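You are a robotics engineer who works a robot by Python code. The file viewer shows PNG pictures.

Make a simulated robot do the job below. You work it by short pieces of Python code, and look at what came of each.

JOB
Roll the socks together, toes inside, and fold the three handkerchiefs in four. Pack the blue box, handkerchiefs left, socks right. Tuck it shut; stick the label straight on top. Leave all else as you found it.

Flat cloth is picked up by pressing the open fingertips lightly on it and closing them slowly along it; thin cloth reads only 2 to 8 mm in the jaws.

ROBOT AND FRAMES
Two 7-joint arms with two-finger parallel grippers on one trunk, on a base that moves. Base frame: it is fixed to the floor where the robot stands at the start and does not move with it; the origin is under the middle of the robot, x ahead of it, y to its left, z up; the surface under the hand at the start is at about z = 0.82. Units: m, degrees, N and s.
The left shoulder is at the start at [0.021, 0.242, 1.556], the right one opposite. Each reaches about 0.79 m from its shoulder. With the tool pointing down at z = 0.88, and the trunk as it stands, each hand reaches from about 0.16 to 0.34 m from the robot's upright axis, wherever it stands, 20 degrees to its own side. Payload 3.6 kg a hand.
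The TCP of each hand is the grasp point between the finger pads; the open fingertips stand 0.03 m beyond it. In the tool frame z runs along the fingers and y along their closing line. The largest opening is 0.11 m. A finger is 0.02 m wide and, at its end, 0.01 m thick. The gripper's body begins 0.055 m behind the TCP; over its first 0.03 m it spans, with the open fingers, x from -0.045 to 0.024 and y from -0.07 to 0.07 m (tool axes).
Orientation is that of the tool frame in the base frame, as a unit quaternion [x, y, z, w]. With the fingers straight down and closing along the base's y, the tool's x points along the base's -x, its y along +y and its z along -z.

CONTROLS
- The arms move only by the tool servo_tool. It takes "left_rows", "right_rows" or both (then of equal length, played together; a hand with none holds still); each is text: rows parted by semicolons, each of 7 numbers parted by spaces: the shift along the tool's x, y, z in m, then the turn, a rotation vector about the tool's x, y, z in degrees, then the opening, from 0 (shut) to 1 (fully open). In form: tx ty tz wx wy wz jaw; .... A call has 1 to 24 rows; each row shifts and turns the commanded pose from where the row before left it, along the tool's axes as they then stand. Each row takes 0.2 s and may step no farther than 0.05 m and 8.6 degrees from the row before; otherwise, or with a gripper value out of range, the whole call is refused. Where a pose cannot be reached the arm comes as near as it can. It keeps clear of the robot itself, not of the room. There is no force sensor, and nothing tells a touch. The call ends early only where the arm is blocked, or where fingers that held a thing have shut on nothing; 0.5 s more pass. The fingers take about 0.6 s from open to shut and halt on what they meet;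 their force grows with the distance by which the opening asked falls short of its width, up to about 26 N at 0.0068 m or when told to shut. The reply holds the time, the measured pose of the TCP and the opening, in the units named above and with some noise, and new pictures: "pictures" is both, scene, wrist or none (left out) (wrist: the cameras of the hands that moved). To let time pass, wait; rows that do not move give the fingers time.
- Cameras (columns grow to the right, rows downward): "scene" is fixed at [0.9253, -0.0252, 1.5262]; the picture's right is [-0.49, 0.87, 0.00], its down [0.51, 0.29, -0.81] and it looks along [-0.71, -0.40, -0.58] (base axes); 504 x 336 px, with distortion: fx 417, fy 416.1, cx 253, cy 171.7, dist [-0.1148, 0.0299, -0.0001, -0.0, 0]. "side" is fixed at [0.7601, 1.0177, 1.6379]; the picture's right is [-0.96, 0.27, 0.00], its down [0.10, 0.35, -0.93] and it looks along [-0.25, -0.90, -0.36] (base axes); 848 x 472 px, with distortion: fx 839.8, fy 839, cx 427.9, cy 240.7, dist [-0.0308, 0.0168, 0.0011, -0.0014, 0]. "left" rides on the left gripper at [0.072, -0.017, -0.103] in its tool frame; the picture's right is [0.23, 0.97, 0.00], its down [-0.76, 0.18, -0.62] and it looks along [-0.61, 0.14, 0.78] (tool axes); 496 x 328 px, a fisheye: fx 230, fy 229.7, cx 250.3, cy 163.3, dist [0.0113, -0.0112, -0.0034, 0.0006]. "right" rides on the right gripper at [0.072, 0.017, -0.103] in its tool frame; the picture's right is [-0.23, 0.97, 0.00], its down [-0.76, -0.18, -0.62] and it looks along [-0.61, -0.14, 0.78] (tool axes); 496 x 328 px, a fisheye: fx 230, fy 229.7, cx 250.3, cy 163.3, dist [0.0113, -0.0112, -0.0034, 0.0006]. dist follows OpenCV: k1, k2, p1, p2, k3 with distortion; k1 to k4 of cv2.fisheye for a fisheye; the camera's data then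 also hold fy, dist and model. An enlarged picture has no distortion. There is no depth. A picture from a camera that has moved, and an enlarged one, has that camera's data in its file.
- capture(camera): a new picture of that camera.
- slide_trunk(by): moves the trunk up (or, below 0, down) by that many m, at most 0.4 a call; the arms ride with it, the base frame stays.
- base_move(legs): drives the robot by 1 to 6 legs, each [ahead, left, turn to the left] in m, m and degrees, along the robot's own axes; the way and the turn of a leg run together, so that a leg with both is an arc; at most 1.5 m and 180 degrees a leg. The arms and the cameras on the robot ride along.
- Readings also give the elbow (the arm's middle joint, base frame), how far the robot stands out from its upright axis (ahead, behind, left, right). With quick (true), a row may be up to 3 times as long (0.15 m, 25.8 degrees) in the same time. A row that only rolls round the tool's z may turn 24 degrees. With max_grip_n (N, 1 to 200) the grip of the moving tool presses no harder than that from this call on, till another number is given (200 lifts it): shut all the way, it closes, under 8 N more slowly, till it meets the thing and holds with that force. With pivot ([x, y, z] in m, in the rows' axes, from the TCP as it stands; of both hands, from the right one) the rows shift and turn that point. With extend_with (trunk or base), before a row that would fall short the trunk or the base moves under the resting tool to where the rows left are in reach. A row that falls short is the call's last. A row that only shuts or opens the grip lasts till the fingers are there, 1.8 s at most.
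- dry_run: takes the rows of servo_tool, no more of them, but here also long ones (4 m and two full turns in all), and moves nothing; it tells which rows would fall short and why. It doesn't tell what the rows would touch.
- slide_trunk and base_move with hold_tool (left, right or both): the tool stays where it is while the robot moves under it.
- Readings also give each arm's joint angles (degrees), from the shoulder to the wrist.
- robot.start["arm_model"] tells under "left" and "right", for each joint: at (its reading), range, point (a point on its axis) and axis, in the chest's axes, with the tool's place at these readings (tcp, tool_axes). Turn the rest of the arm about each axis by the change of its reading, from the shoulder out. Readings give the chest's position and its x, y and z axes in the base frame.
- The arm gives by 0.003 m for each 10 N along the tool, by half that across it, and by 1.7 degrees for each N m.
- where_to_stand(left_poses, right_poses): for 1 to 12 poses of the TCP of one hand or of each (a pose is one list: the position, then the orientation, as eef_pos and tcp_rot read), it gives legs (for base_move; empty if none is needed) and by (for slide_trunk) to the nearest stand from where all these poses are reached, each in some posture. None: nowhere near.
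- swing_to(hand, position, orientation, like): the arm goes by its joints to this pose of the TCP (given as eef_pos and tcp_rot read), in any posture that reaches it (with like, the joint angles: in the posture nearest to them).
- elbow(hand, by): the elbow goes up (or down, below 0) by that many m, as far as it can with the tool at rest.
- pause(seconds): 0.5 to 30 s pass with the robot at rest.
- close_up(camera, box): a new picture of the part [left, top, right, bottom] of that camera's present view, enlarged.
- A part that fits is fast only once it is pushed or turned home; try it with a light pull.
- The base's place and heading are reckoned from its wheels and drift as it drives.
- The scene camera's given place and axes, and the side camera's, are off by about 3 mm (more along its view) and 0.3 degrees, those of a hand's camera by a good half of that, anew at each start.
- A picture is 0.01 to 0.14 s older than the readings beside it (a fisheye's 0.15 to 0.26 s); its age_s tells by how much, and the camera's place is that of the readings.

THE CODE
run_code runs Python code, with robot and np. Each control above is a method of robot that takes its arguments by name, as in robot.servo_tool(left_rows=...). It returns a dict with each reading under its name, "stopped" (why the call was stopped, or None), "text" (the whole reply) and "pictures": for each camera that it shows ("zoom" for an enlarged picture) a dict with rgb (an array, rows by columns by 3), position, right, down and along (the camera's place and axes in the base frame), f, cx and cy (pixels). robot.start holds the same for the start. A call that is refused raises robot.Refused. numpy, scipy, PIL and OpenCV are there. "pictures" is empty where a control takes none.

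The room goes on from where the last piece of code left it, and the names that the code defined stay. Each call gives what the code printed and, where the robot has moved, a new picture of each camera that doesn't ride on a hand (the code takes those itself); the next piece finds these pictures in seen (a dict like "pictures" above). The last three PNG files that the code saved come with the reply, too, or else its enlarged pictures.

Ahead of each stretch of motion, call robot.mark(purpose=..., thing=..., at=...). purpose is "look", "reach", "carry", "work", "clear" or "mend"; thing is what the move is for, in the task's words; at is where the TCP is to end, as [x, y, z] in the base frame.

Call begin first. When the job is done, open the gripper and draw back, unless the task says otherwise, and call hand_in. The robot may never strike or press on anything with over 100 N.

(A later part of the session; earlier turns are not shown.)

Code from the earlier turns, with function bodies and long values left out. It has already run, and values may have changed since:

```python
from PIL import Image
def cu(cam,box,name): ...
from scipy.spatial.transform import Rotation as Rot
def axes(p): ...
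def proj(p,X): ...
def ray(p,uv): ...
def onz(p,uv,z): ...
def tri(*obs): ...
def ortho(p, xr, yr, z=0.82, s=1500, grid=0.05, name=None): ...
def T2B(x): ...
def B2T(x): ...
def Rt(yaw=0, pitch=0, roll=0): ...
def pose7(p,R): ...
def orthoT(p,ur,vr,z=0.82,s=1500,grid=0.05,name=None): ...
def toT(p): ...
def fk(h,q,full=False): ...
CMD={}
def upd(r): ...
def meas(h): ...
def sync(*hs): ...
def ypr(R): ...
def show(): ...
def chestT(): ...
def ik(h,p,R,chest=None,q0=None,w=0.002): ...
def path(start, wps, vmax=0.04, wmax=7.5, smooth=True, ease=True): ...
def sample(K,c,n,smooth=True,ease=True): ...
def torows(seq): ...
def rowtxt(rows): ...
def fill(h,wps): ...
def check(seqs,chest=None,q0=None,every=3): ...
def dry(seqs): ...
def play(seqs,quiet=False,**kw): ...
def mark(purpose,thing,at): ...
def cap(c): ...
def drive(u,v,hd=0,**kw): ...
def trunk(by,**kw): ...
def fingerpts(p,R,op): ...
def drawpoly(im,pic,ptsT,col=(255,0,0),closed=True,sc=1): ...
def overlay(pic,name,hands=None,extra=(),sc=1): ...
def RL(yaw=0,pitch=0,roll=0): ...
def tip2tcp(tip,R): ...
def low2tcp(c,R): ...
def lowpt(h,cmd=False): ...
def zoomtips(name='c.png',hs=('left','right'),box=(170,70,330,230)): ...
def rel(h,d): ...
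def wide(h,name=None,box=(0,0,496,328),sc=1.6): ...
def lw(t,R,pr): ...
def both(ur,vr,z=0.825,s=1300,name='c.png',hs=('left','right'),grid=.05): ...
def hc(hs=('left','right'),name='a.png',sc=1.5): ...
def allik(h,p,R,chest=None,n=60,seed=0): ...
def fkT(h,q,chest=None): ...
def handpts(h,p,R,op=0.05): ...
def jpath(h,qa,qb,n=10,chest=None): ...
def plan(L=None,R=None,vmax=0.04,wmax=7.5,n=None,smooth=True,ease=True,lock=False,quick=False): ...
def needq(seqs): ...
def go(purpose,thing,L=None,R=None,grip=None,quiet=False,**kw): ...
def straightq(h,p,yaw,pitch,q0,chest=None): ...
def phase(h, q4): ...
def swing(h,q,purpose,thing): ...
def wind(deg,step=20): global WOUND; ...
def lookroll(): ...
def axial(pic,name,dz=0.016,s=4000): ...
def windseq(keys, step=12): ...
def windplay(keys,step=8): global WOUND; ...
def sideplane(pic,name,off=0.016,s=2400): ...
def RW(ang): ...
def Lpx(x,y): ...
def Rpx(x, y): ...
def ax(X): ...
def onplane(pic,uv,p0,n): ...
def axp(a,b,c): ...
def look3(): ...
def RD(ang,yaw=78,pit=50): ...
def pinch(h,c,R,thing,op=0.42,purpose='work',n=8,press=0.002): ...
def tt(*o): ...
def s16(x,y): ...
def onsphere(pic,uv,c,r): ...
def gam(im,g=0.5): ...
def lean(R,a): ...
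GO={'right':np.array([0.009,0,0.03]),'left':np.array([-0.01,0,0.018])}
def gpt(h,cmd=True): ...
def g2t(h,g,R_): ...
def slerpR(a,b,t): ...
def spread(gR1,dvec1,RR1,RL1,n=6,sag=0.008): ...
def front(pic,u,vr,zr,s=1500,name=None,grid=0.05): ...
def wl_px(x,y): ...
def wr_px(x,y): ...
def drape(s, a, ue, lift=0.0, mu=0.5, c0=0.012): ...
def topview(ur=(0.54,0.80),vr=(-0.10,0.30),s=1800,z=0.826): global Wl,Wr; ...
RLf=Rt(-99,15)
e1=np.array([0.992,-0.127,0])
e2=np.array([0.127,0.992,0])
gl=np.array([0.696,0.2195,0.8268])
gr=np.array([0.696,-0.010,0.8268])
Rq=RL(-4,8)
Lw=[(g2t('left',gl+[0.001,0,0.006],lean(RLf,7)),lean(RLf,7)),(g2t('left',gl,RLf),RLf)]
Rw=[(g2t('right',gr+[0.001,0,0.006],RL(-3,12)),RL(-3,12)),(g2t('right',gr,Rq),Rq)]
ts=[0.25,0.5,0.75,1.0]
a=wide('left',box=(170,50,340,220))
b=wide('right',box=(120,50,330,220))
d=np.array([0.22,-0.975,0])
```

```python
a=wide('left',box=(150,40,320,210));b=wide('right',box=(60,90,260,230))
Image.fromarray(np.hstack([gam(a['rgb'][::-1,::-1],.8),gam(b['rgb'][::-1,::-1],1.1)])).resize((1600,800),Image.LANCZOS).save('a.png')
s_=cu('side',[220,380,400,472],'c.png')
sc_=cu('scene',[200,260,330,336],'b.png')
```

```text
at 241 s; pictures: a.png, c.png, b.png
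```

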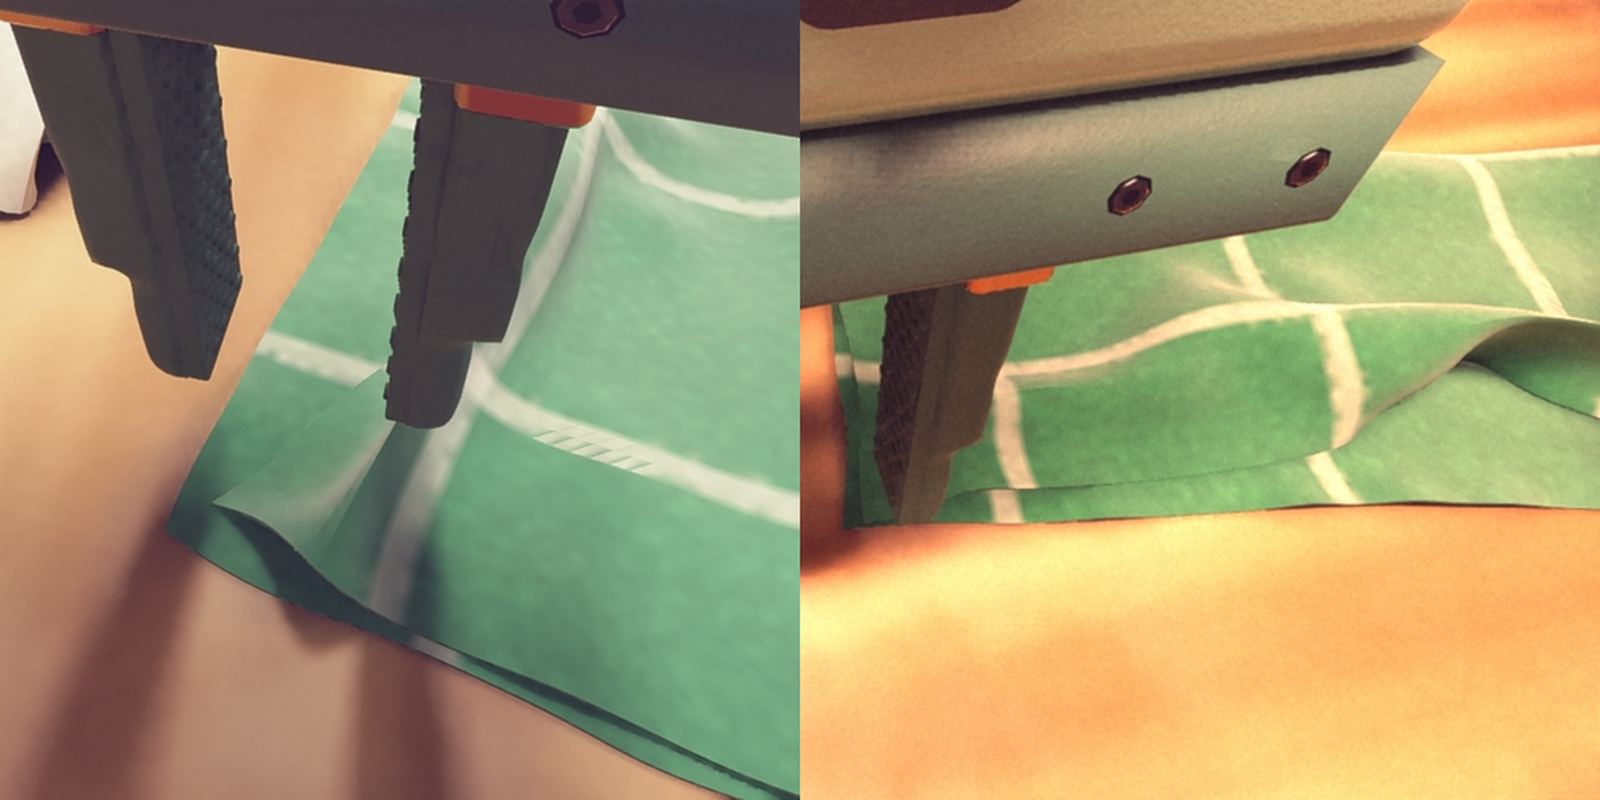

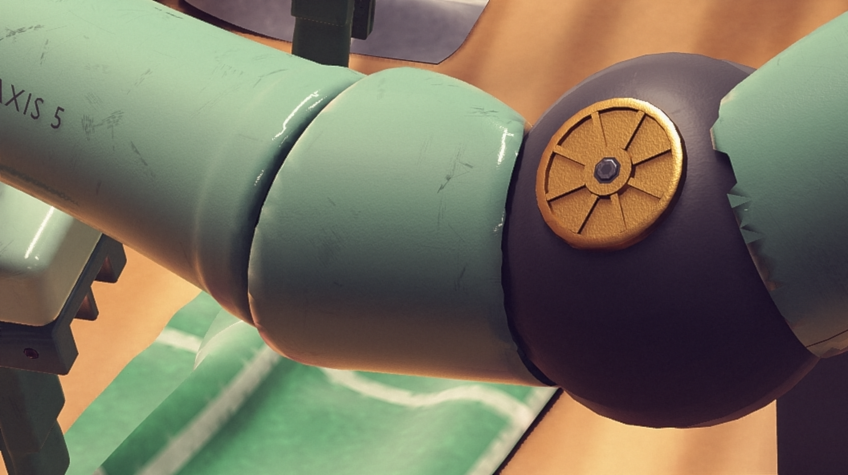

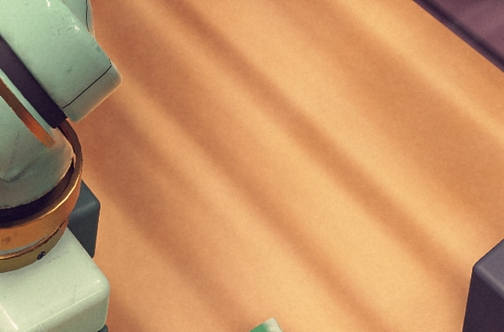

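```python
Wl=wide('left',box=(60,0,410,260));Wr=wide('right',box=(40,0,410,280))
Image.fromarray(np.hstack([orthoT(Wl,(0.55,0.81),(-0.08,0.28),z=0.829,s=2200,grid=0.02),orthoT(Wr,(0.55,0.81),(-0.08,0.28),z=0.829,s=2200,grid=0.02)])).save('b.png')
Wg=wide('right',box=(250,0,496,200))
orthoT(Wg,(0.64,0.96),(-0.36,-0.06),z=0.83,s=2600,grid=0.05,name='c.png')
for h,Rf in (('right',RL),('right',Rt),('left',Rt),('left',RL)):
    q=None
    for p,R_ in (([0.68,0.098,0.826],Rf(-14,15)),([0.66,0.08,0.965],Rf(-14,15)),([0.46,0.02,0.96],Rf(0,5)),([0.46,-0.12,0.835],Rot.from_euler('x',35,degrees=True).as_matrix()@Rf(0,5))):
        q,e,el=ik(h,low2tcp(p,R_),R_,None,q);print(h,Rf.__name__,p,np.round(q),round(e,3),np.round(el,2))
```

```text
right RL [0.68, 0.098, 0.826] [ 80.   4. -97.  75.  88. -93. -63.] 0.0 [ 0.52 -0.15  1.11]
right RL [0.66, 0.08, 0.965] [  96.   11.  -92.   92.  108. -108.  -51.] 0.0 [ 0.53 -0.19  1.19]
right RL [0.46, 0.02, 0.96] [  98.   25.  -95.  135.  115. -106.  -36.] 0.0 [ 0.52 -0.26  1.2 ]
right RL [0.46, -0.12, 0.835] [  56.   78.  -89.  130.   90.  -41. -125.] 0.0 [ 0.29 -0.45  1.14]
right Rt [0.68, 0.098, 0.826] [ 119.  -15. -145.  101.   47.  -33. -170.] 0.138 [ 0.51 -0.06  1.29]
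right Rt [0.66, 0.08, 0.965] [ 153.  -21. -145.  115.   39.   -3. -170.] 0.141 [ 0.4  -0.03  1.43]
right Rt [0.46, 0.02, 0.96] [ 158.  -15. -145.  135.  -47.   14. -104.] 0.0 [ 0.39 -0.06  1.45]
right Rt [0.46, -0.12, 0.835] [ 106.   71. -145.  130. -106.   24. -136.] 0.0 [ 0.34 -0.44  1.2 ]
left Rt [0.68, 0.098, 0.826] [  60.    9.  -67.   82.   73. -106.   82.] 0.0 [0.48 0.35 1.02]
left Rt [0.66, 0.08, 0.965] [  73.    8.  -64.   93.   99. -130.  104.] 0.0 [0.52 0.35 1.09]
left Rt [0.46, 0.02, 0.96] [  85.   -1.  -85.  112.  120. -126.  156.] 0.0 [0.53 0.29 1.14]
left Rt [0.46, -0.12, 0.835] [  59.  -21.  -90.   55.  116. -160.  159.] 0.188 [0.45 0.19 1.03]
left RL [0.68, 0.098, 0.826] [  62.   10.  -71.   82.   75. -103.  -98.] 0.0 [0.49 0.36 1.03]
left RL [0.66, 0.08, 0.965] [  76.    9.  -68.   93.   99. -126.  -77.] 0.0 [0.52 0.35 1.1 ]
left RL [0.46, 0.02, 0.96] [  86.   -1.  -86.  112.  120. -125.  -24.] 0.0 [0.53 0.29 1.14]
left RL [0.46, -0.12, 0.835] [  59.  -21.  -90.   55.  116. -160.  -21.] 0.188 [0.45 0.19 1.03]
at 241 s; pictures: b.png, c.png
```

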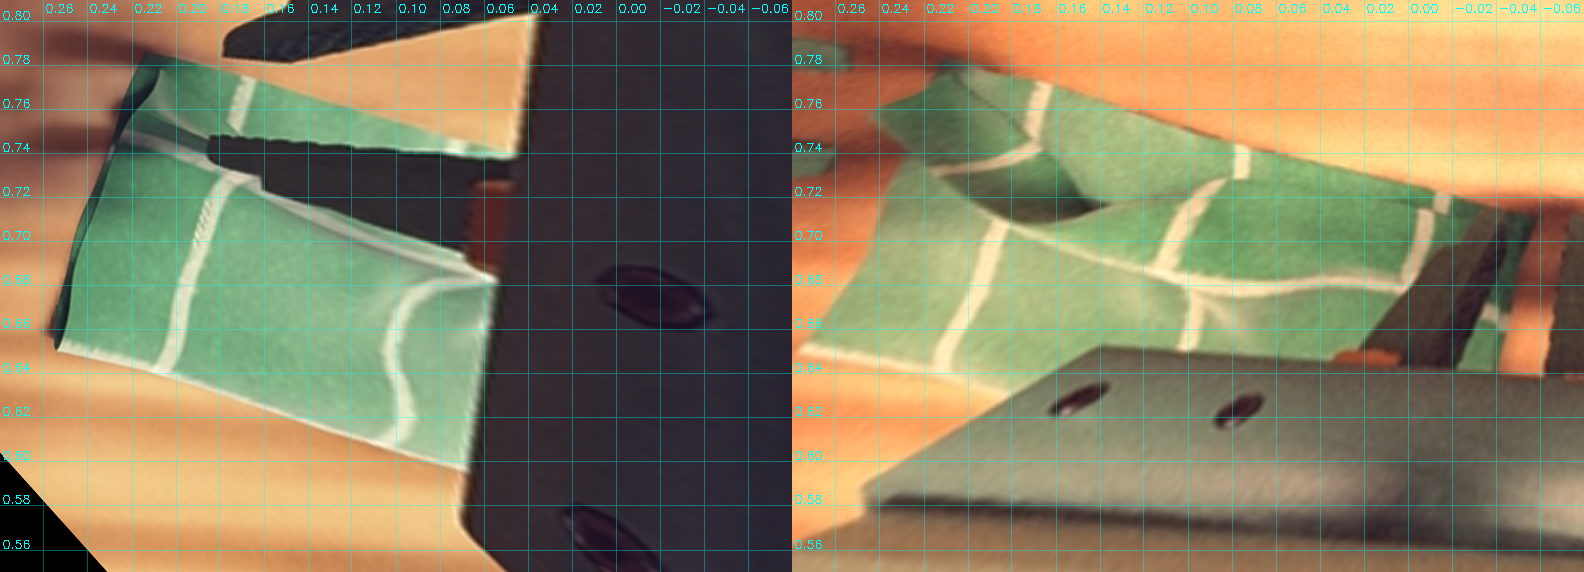

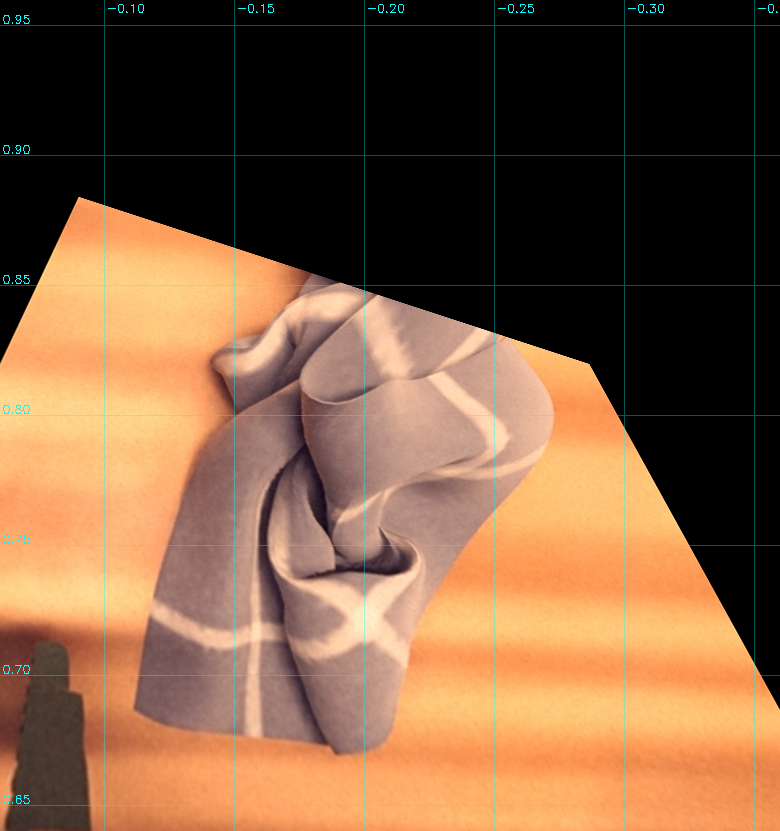

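```python
Rg=RL(-14.7,6);c=np.array([0.667,0.0955,0.8268])
RLw=lean(Rt(-99,15),10)
go('reach','green handkerchief',
   L=[(np.array([0.75,0.25,0.93]),None,0.3),(np.array([0.70,0.33,0.98]),RLw,0.4)],
   R=[(low2tcp([0.69,0.0,0.875],RL(-9,8)),RL(-9,8),0.35),(low2tcp(c+[0.002,-0.012,0.04],Rg),Rg,0.46),(low2tcp(c+[0,0,0.012],Rg),Rg,0.46),(low2tcp(c,Rg),Rg,0.46)],vmax=0.028)
print(lowpt('right'))
topview((0.55,0.81),(-0.08,0.28),2000,0.829)
```

```text
t 243.3 stopped None base [0.1557 0.087 ] -0.5 chest z 1.2066
  left [0.699  0.3299 0.9802] [-62.6  16.6  37.7] open 0.0432 err mm [-1.  -0.1  0.2] 0.2 q [64.2, 43.8, -48.6, 94.0, 110.2, -112.2, -24.1] elb [0.44 0.53 1.09]
  right [0.6735 0.0937 0.8562] [ -13.7    6.1 -179.1] open 0.0505 err mm [ 0.8 -0.3 -1.4] 0.2 q [80.9, 4.7, -95.8, 70.8, 97.7, -92.2, -68.6] elb [ 0.52 -0.15  1.11]
[0.6679 0.0952 0.8254]
at 243 s; pictures: scene, side, b.png, a.png
```

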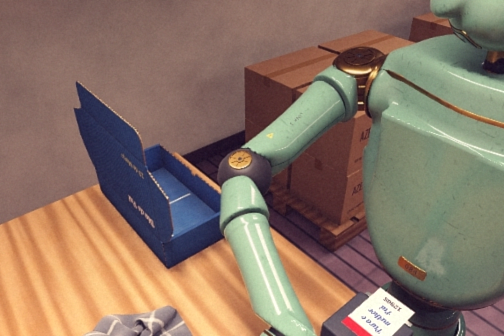

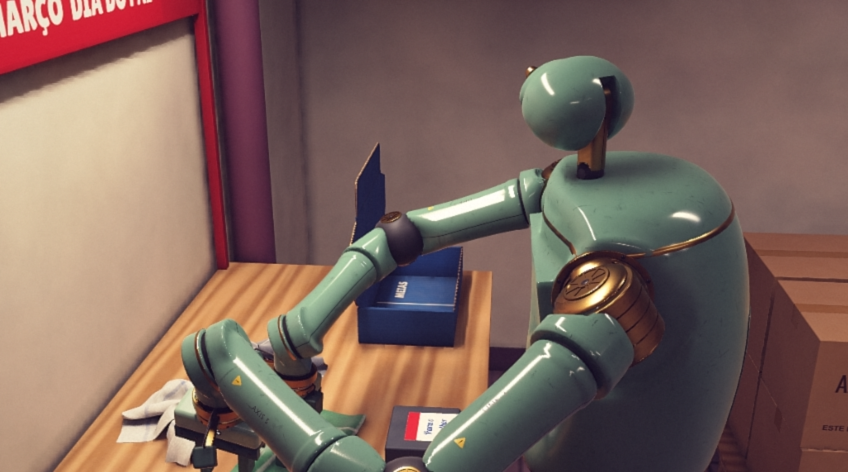

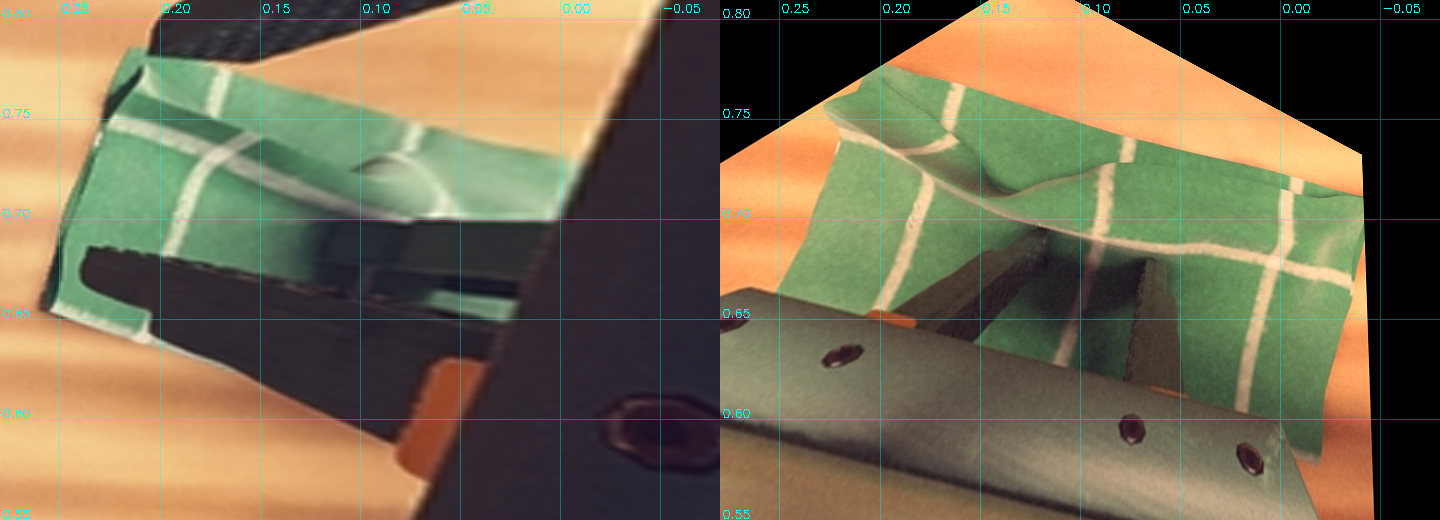

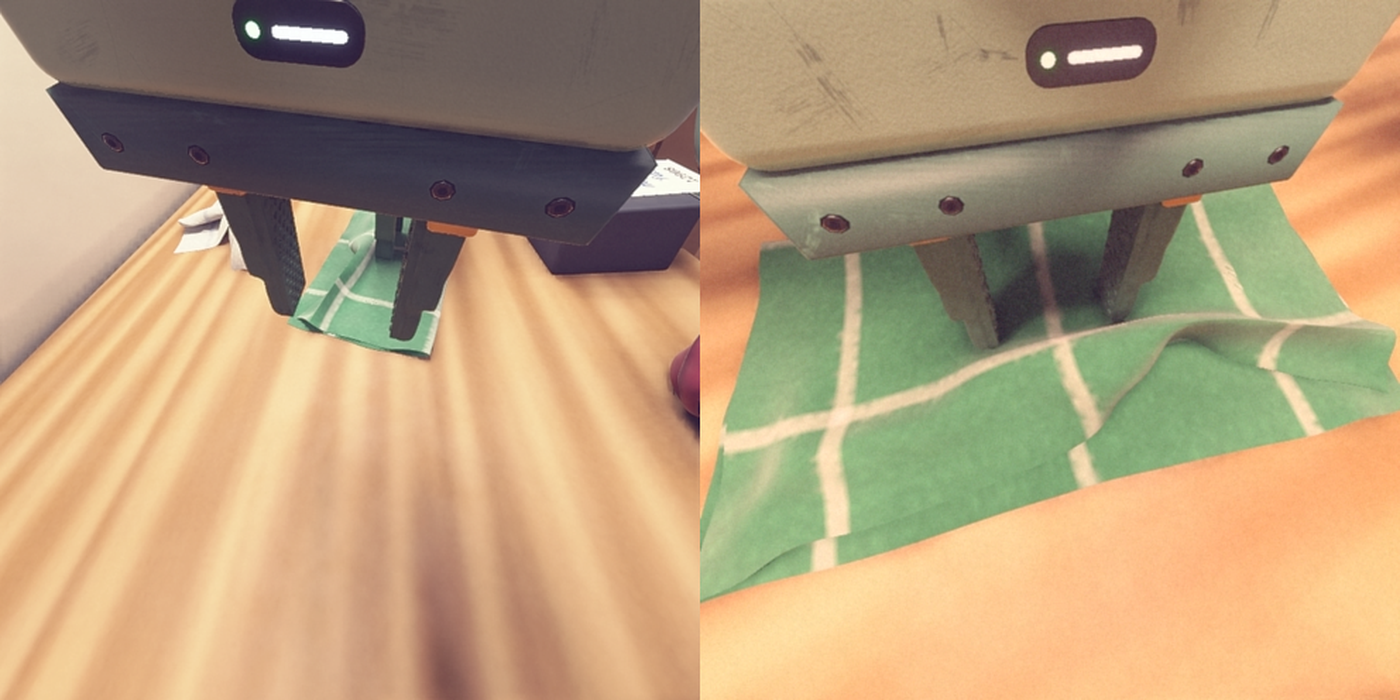

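```python
go('work','green handkerchief',R=[(rel('right',[0,0,-0.0035]),None)],n=1,ease=False,quiet=True)
dz=meas('right')[0][2]-CMD['right'][0][2];print(dz,lowpt('right'))
ex=0.0018-dz if dz>0.0003 else 0.0025
go('work','green handkerchief',R=[(rel('right',[0,0,-ex]),None,0.43),(None,None,0.3),(None,None,0.15),(None,None,0.0)],n=8,ease=False)
print(lowpt('right'))
topview((0.55,0.81),(-0.08,0.28),2000,0.829)
```

```text
0.0011235869695427336 [0.6684 0.0956 0.8244]
t 251.8 stopped None base [0.1557 0.087 ] -0.5 chest z 1.2067
  left [0.6984 0.3304 0.9799] [-63.2  16.5  37.2] open 0.0432 err mm [-1.6  0.4 -0.1] 0.1 q [64.2, 43.9, -48.7, 94.0, 110.4, -112.2, -24.2] elb [0.44 0.53 1.09]
  right [0.6744 0.0938 0.8555] [ -14.1    6.  -179.3] open 0.0088 err mm [ 1.8 -0.2  2.1] 0.2 q [80.7, 4.5, -95.6, 70.2, 97.7, -92.1, -68.9] elb [ 0.52 -0.15  1.11]
[0.6688 0.0953 0.8247]
at 252 s; pictures: scene, side, b.png, a.png
```

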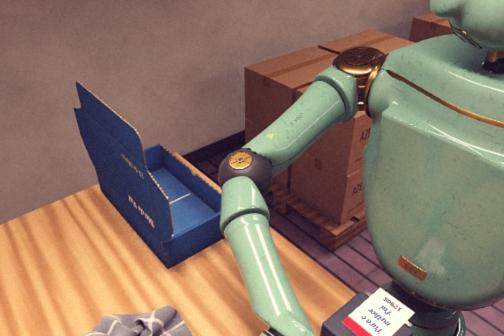

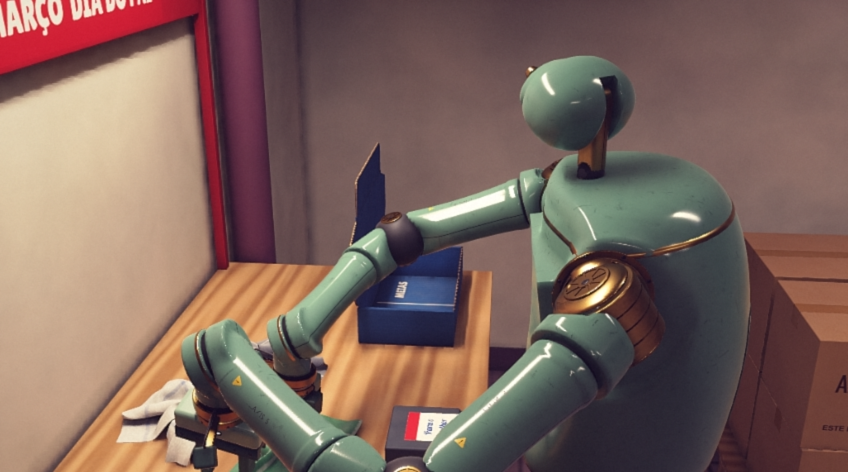

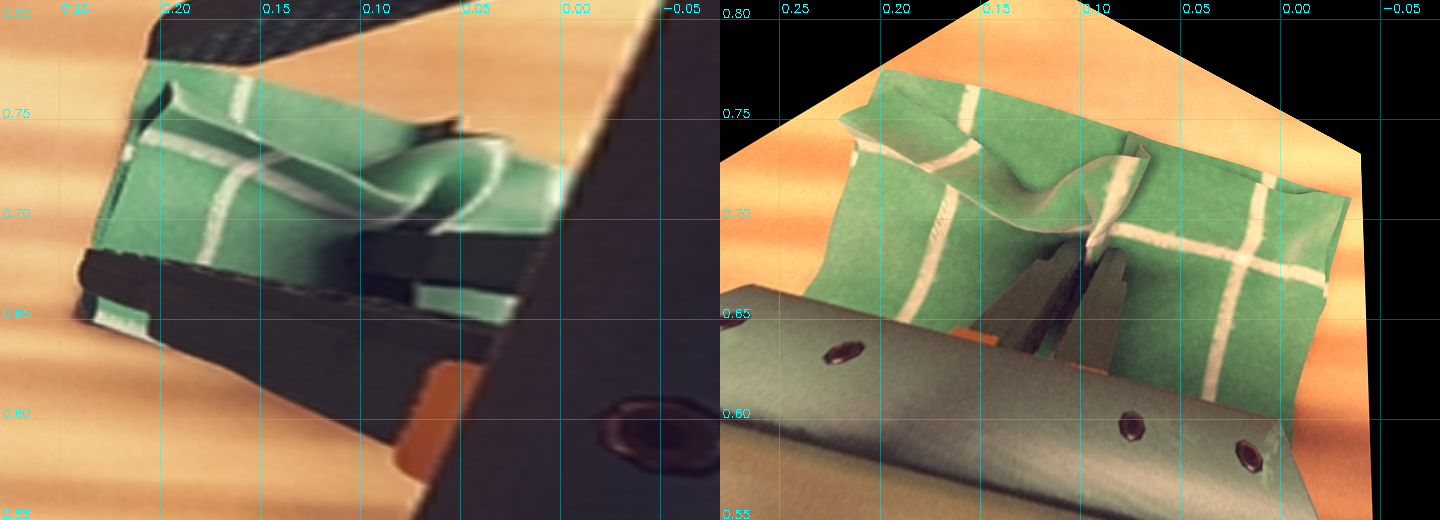

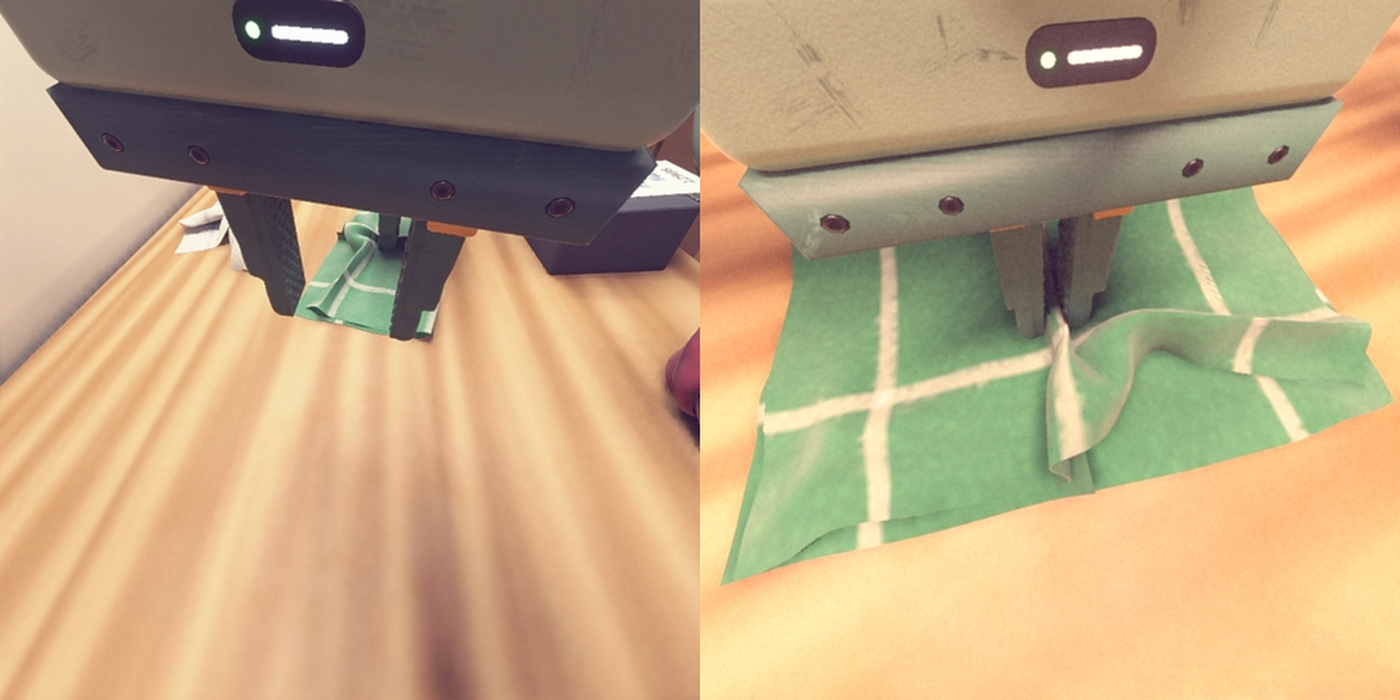

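```python
GO['right']=np.array([0,0,0.03]);g0=gpt('right');print(g0)
R1=RL(-12,3);R2=RL(-4,0)
go('work','green handkerchief',R=[(g2t('right',g0+[0,0,0.06],Rg),Rg),(g2t('right',g0+[-0.008,-0.004,0.125],R1),R1),(g2t('right',[0.645,0.05,0.975],R1),R1),(g2t('right',[0.60,0.0,0.978],R2),R2)],vmax=0.022)
a=wide('left',box=(150,60,330,200));b=wide('right',box=(100,0,400,240))
Image.fromarray(np.hstack([gam(a['rgb'][::-1,::-1],.8),gam(b['rgb'][::-1,::-1],1.0)])).resize((1600,800),Image.LANCZOS).save('a.png')
s_=cu('side',[260,330,440,472],'c.png')
sc_=cu('scene',[170,220,350,336],'b.png')
```

```text
[0.6757 0.0932 0.8236]
t 254.9 stopped None base [0.1557 0.087 ] -0.5 chest z 1.2066
  left [0.6988 0.3306 0.9796] [-63.4  16.6  37. ] open 0.0432 err mm [-1.2  0.6 -0.4] 0.1 q [64.2, 43.9, -48.7, 94.0, 110.4, -112.2, -24.2] elb [0.44 0.53 1.09]
  right [0.6002 0.0003 1.0064] [175.8   0.4   0. ] open 0.0026 err mm [ 0.2  0.3 -1.6] 0.5 q [96.8, 28.1, -90.6, 106.7, 123.6, -108.6, -62.6] elb [ 0.51 -0.27  1.2 ]
at 256 s; pictures: scene, side, a.png, c.png, b.png
```

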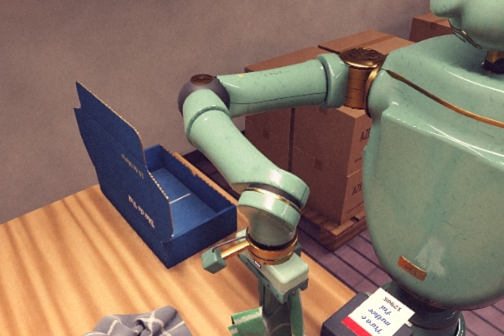

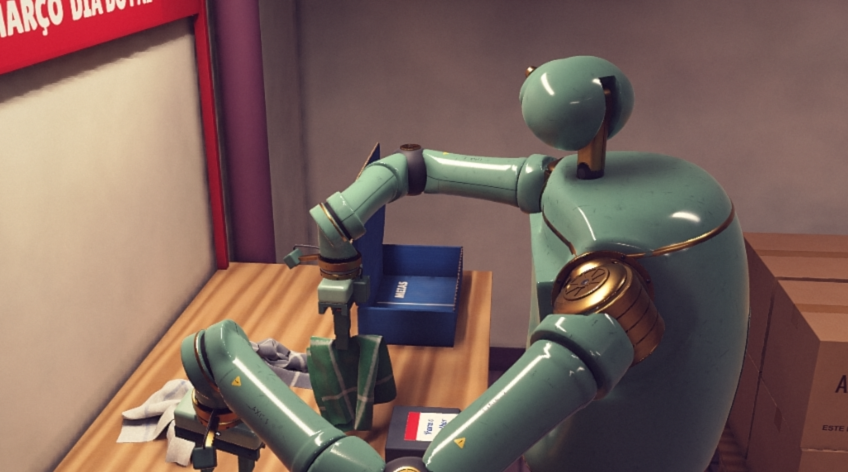

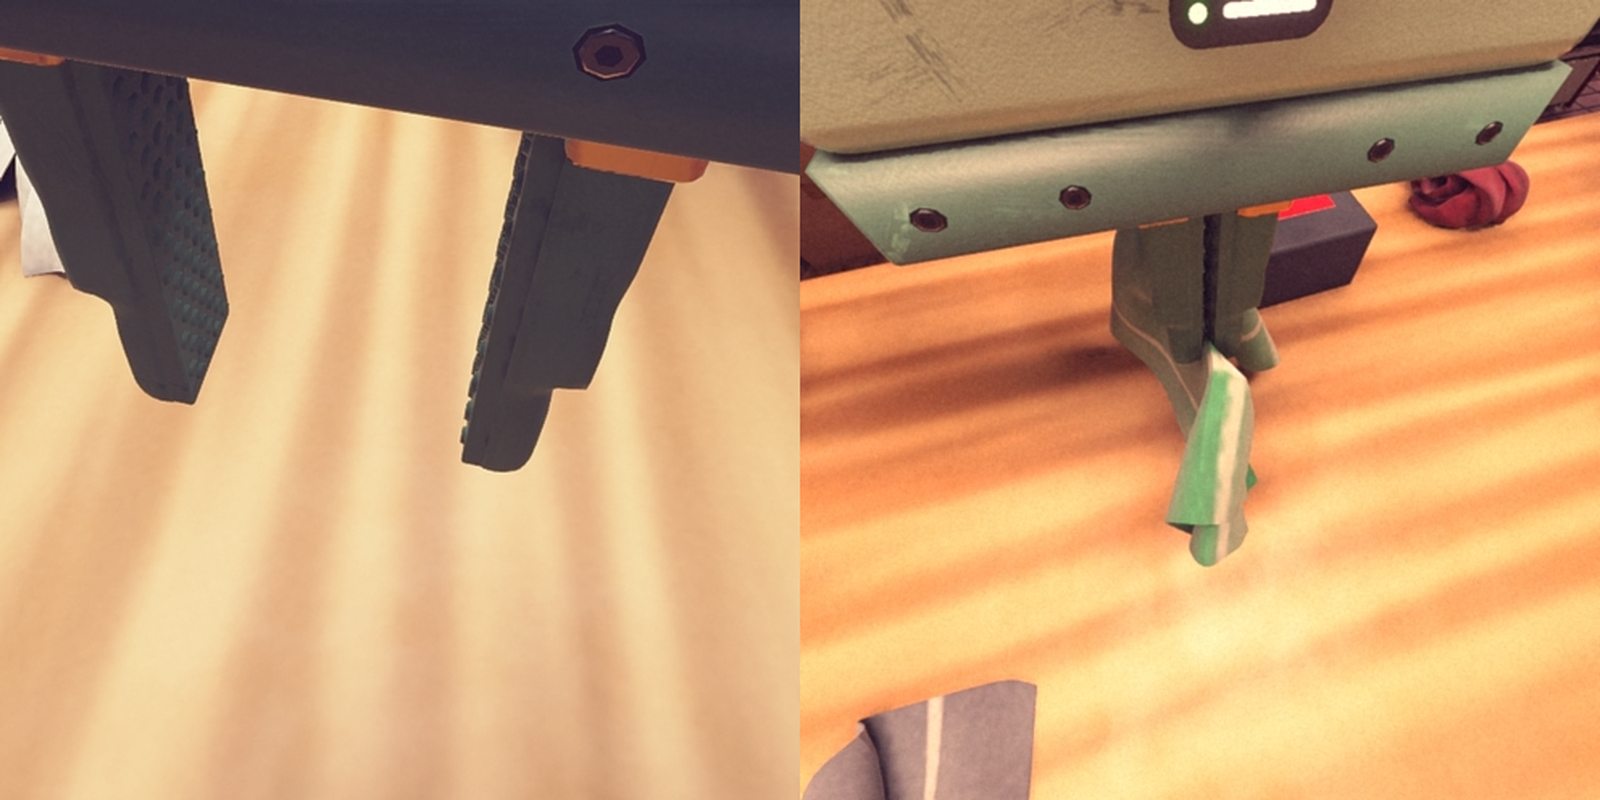

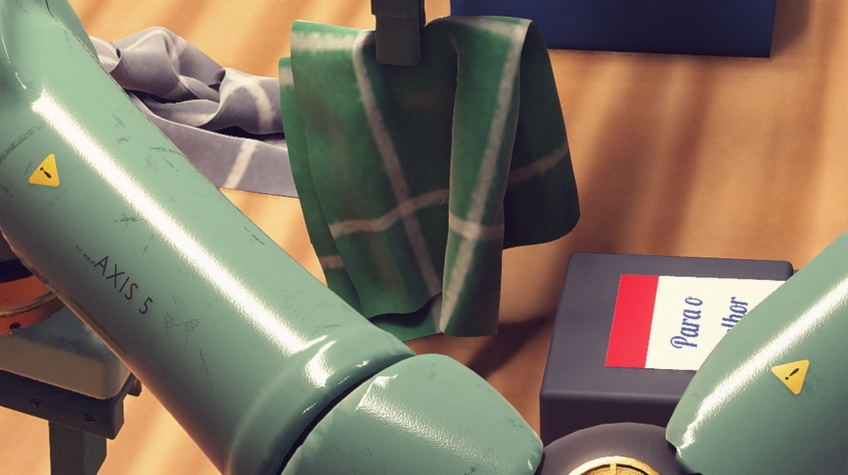

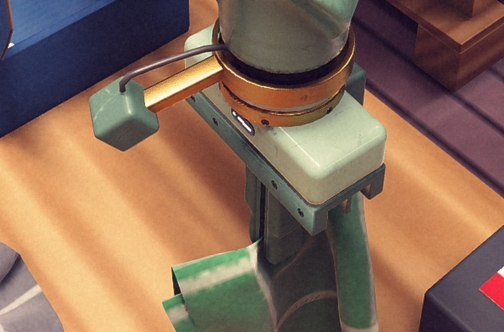

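```python
def leanv(R,a): return Rot.from_euler('x',a,degrees=True).as_matrix()@R   # a>0: fingers tip toward +v
Rb=RL(0,0)
pts=[([0.53,-0.002,0.978],0),([0.487,-0.008,0.974],0),([0.48,-0.05,0.948],6),([0.48,-0.10,0.910],15),([0.48,-0.14,0.868],23),([0.48,-0.163,0.840],27)]
Rw=[(g2t('right',p,leanv(Rb,a)),leanv(Rb,a)) for p,a in pts]
sq=plan(R=Rw,vmax=0.02);check(sq,every=4)
go('work','green handkerchief',R=Rw,vmax=0.02)
b=wide('right',box=(60,0,400,260))
Image.fromarray(gam(b['rgb'][::-1,::-1],.9)).resize((800,800),Image.LANCZOS).save('a.png')
s_=cu('side',[330,330,510,472],'c.png')
sc_=cu('scene',[170,200,370,336],'b.png')
```

```text
right 0 [0.6   0.    1.008] [  97.   28.  -90.  106.  124. -109.  -63.] 0.0001 [ 0.51 -0.28  1.2 ]
right 4 [ 0.531 -0.002  1.008] [  98.   31.  -92.  122.  124. -107.  -55.] 0.0 [ 0.5  -0.29  1.21]
right 8 [ 0.481 -0.034  0.989] [  93.   41.  -92.  136.  117. -103.  -53.] 0.0001 [ 0.48 -0.34  1.19]
right 12 [ 0.48  -0.102  0.944] [ 77.  63. -86. 138. 103. -88. -80.] 0.0001 [ 0.38 -0.42  1.15]
right 16 [ 0.48  -0.158  0.889] [  64.   77.  -85.  130.   99.  -65. -113.] 0.0001 [ 0.31 -0.45  1.15]
right 18 [ 0.48  -0.177  0.867] [  60.   79.  -85.  126.  102.  -58. -125.] 0.0 [ 0.29 -0.45  1.15]
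right worst 0.0002
t 259.7 stopped None base [0.1557 0.087 ] -0.5 chest z 1.2067
  left [0.6987 0.3304 0.9797] [-63.2  16.5  37.2] open 0.0432 err mm [-1.3  0.4 -0.3] 0.1 q [64.2, 43.9, -48.7, 94.0, 110.4, -112.2, -24.2] elb [0.44 0.53 1.09]
  right [ 0.4806 -0.1769  0.8652] [ 88.9  26.9 -91.2] open 0.0026 err mm [ 0.6 -0.3 -1.5] 0.6 q [60.5, 78.6, -86.2, 125.7, 100.6, -56.9, -124.9] elb [ 0.29 -0.45  1.15]
at 260 s; pictures: scene, side, a.png, c.png, b.png
```

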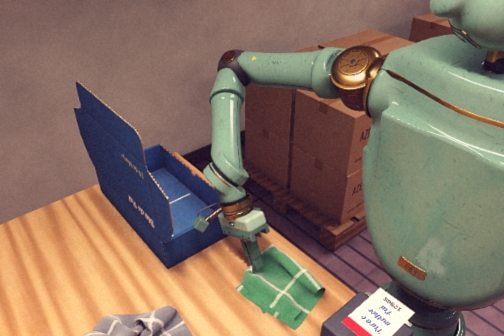

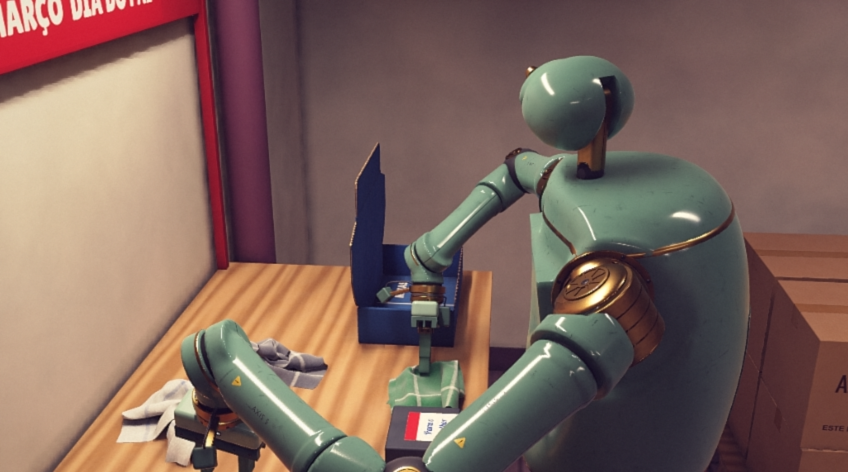

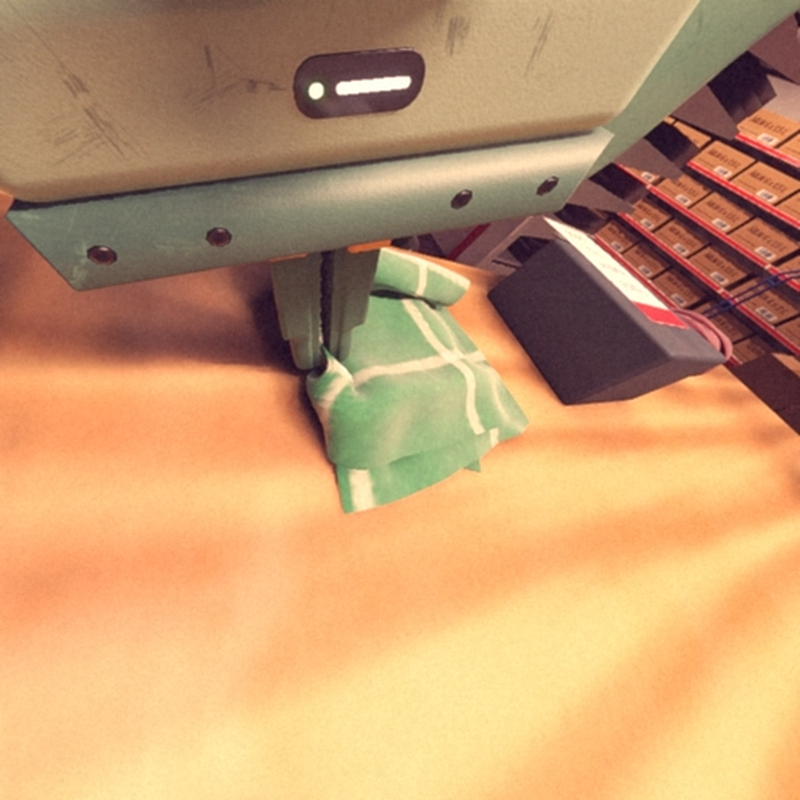

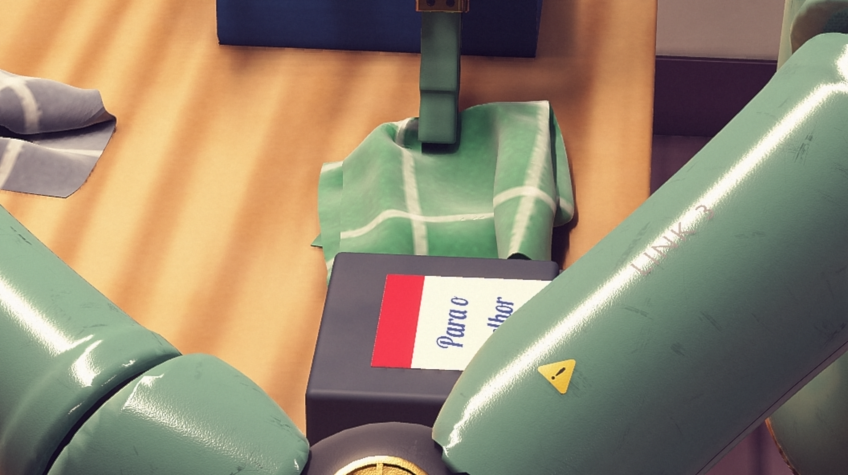

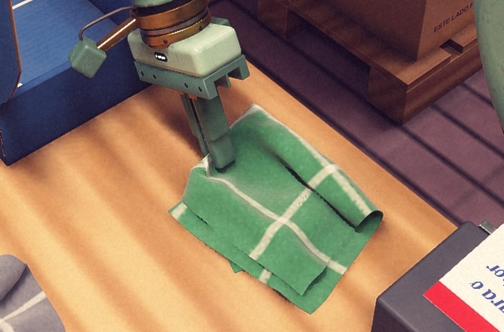

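```python
Rc=CMD['right'][1];zt=Rc[:,2]
go('clear','green handkerchief',R=[(rel('right',[0,-0.004,0.0]),None,0.2),(rel('right',-zt*0.03+[0,-0.006,0.003]),None,0.25),(g2t('right',[0.50,-0.165,0.915],leanv(RL(0,5),15)),leanv(RL(0,5),15),0.35),(g2t('right',[0.55,-0.13,0.95],RL(0,15)),RL(0,15),0.42)],vmax=0.022)
s_=cu('side',[330,330,510,472],'c.png')
sc_=cu('scene',[210,225,350,336],'b.png')
Image.fromarray(np.hstack([orthoT(sc_,(0.36,0.60),(-0.22,0.02),z=0.828,s=2800,grid=0.02),orthoT(s_,(0.36,0.60),(-0.22,0.02),z=0.828,s=2800,grid=0.02)])).save('a.png')
```

```text
t 262.3 stopped None base [0.1557 0.087 ] -0.5 chest z 1.2061
  left [0.6986 0.3302 0.9798] [-63.2  16.5  37.2] open 0.0432 err mm [-1.4  0.2 -0.2] 0.1 q [64.3, 43.9, -48.7, 94.0, 110.5, -112.3, -24.0] elb [0.44 0.53 1.09]
  right [ 0.5429 -0.1294  0.9774] [ -0.2  15.  179.8] open 0.0466 err mm [ 0.7  0.6 -1.6] 0.1 q [84.5, 58.7, -85.5, 137.0, 99.3, -105.7, -68.5] elb [ 0.4  -0.4   1.16]
at 262 s; pictures: scene, side, c.png, b.png, a.png
```

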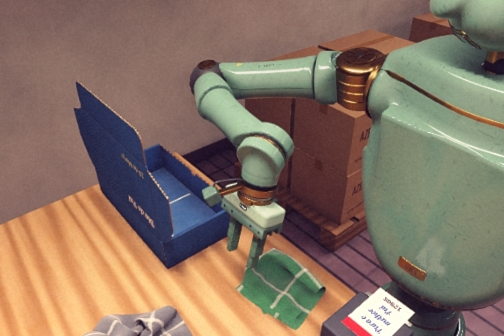

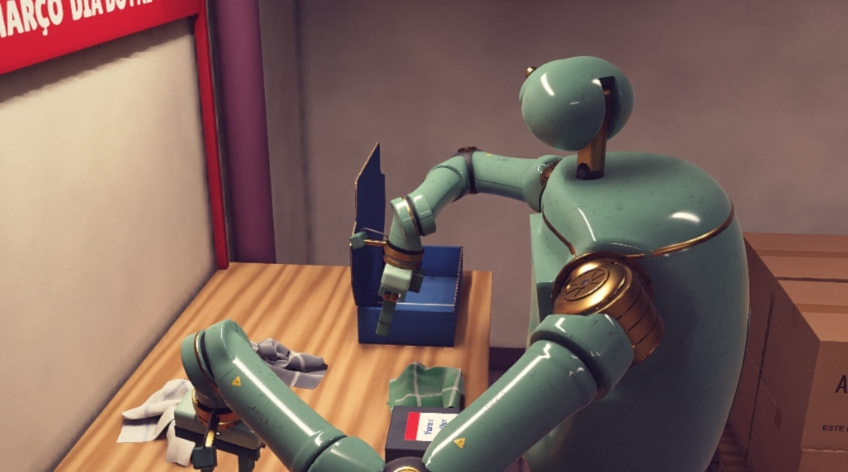

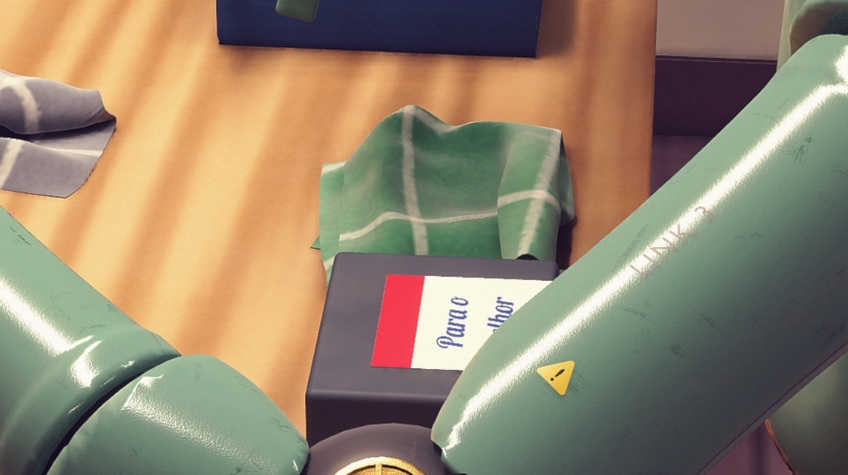

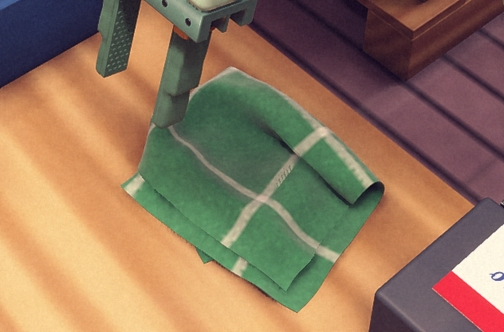

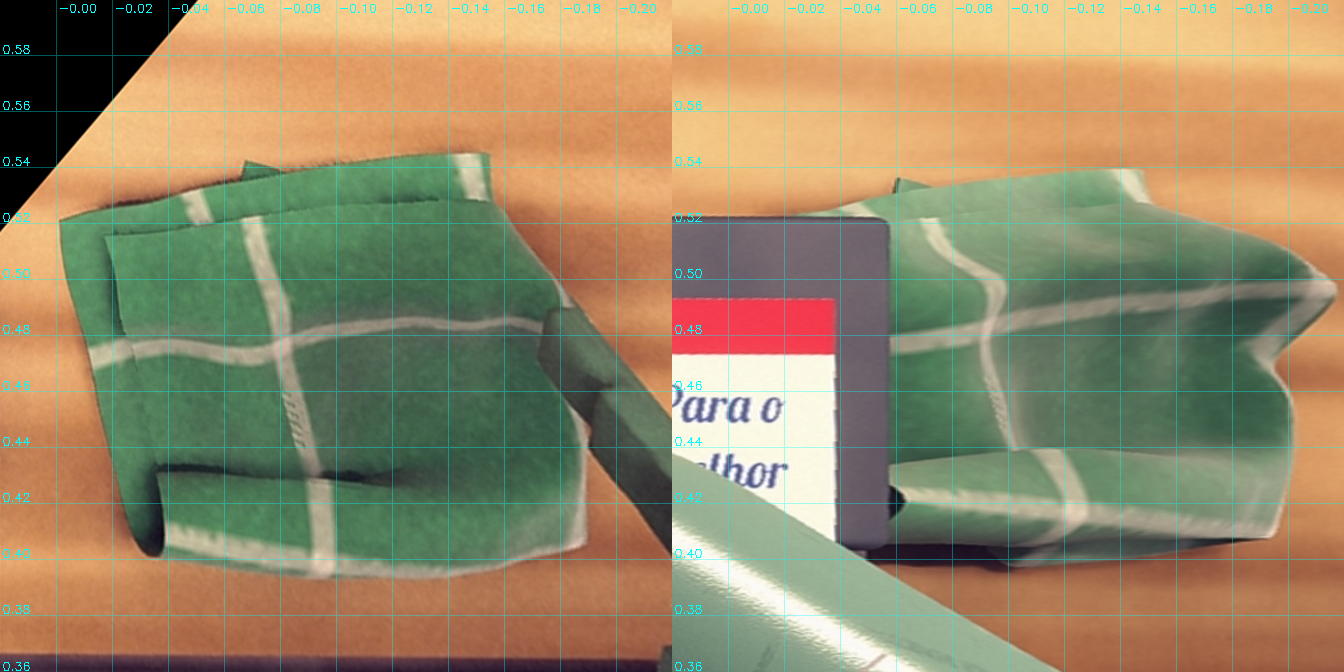

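```python
Wg=wide('right',box=(140,0,380,150))
Image.fromarray(gam(Wg['rgb'],.9)).resize((900,900),Image.LANCZOS).save('a.png')
s_=cu('side',[205,320,345,400],'c.png')
sc_=cu('scene',[70,280,210,336],'b.png')
```

```text
at 262 s; pictures: a.png, c.png, b.png
```

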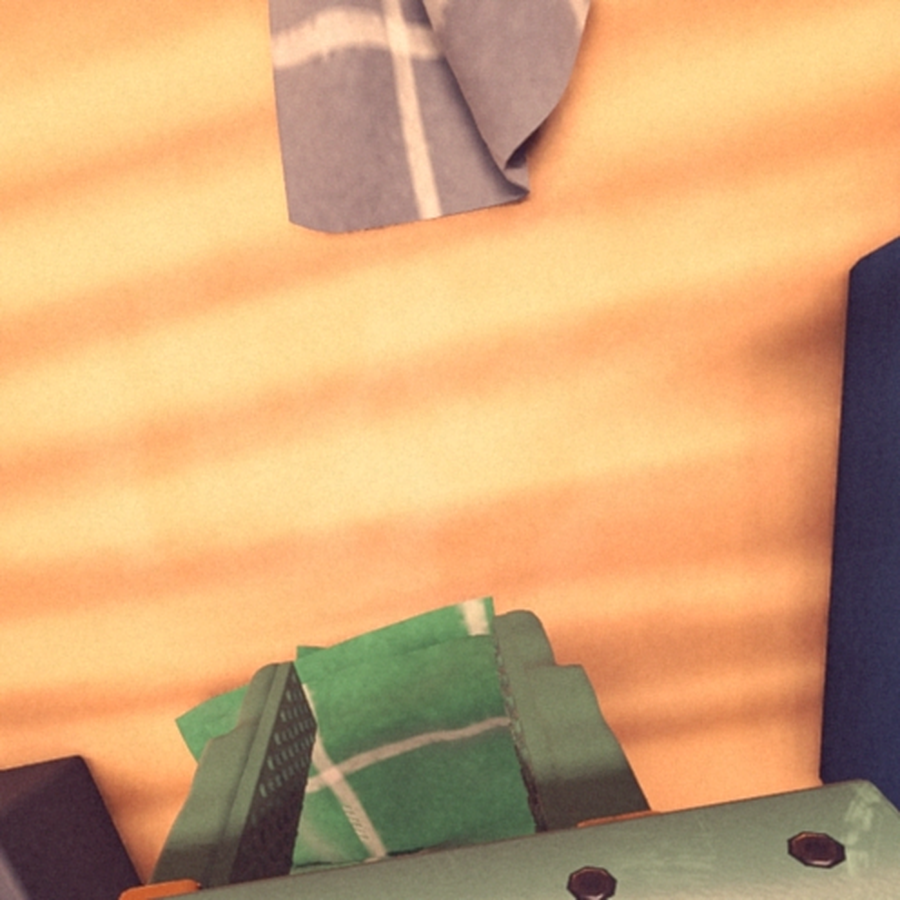

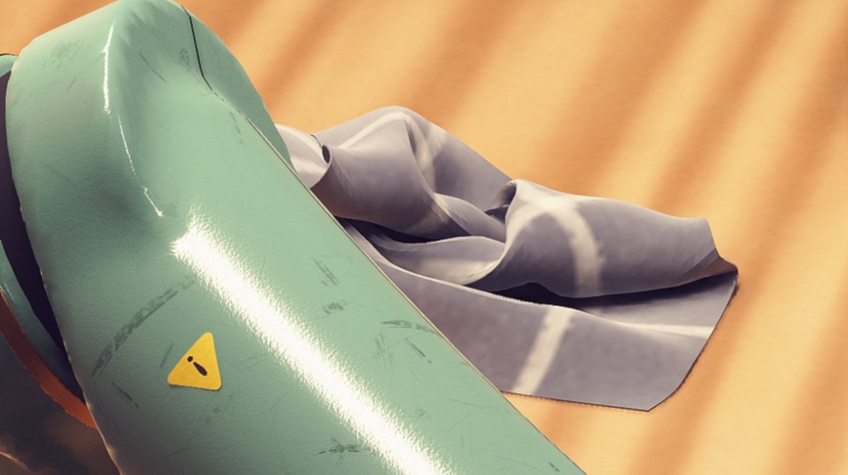

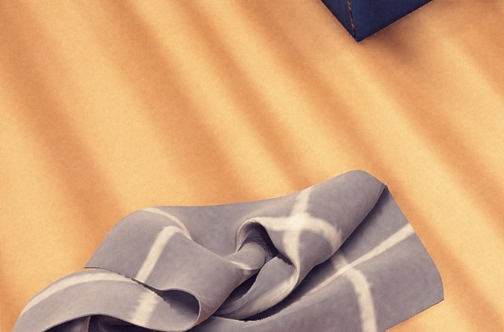

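```python
for z in (0.822,0.835,0.85): print(z,[np.round(B2T(onz(sc_,np.array(p),z)),3) for p in ((85,267),(445,299),(387,185),(150,210),(140,287))])
sc2=cu('scene',[60,250,180,336],'b.png')
orthoT(sc_,(0.64,0.92),(-0.34,-0.06),z=0.824,s=2800,grid=0.02,name='c.png')
```

```text
0.822 [array([ 0.819, -0.253,  0.822]), array([ 0.68 , -0.11 ,  0.822]), array([ 0.666, -0.191,  0.822]), array([ 0.777, -0.264,  0.822]), array([ 0.801, -0.223,  0.822])]
0.835 [array([ 0.82 , -0.243,  0.835]), array([ 0.684, -0.103,  0.835]), array([ 0.67 , -0.182,  0.835]), array([ 0.779, -0.254,  0.835]), array([ 0.803, -0.213,  0.835])]
0.85 [array([ 0.821, -0.232,  0.85 ]), array([ 0.688, -0.094,  0.85 ]), array([ 0.674, -0.172,  0.85 ]), array([ 0.781, -0.242,  0.85 ]), array([ 0.804, -0.202,  0.85 ])]
at 262 s; pictures: b.png, c.png
```

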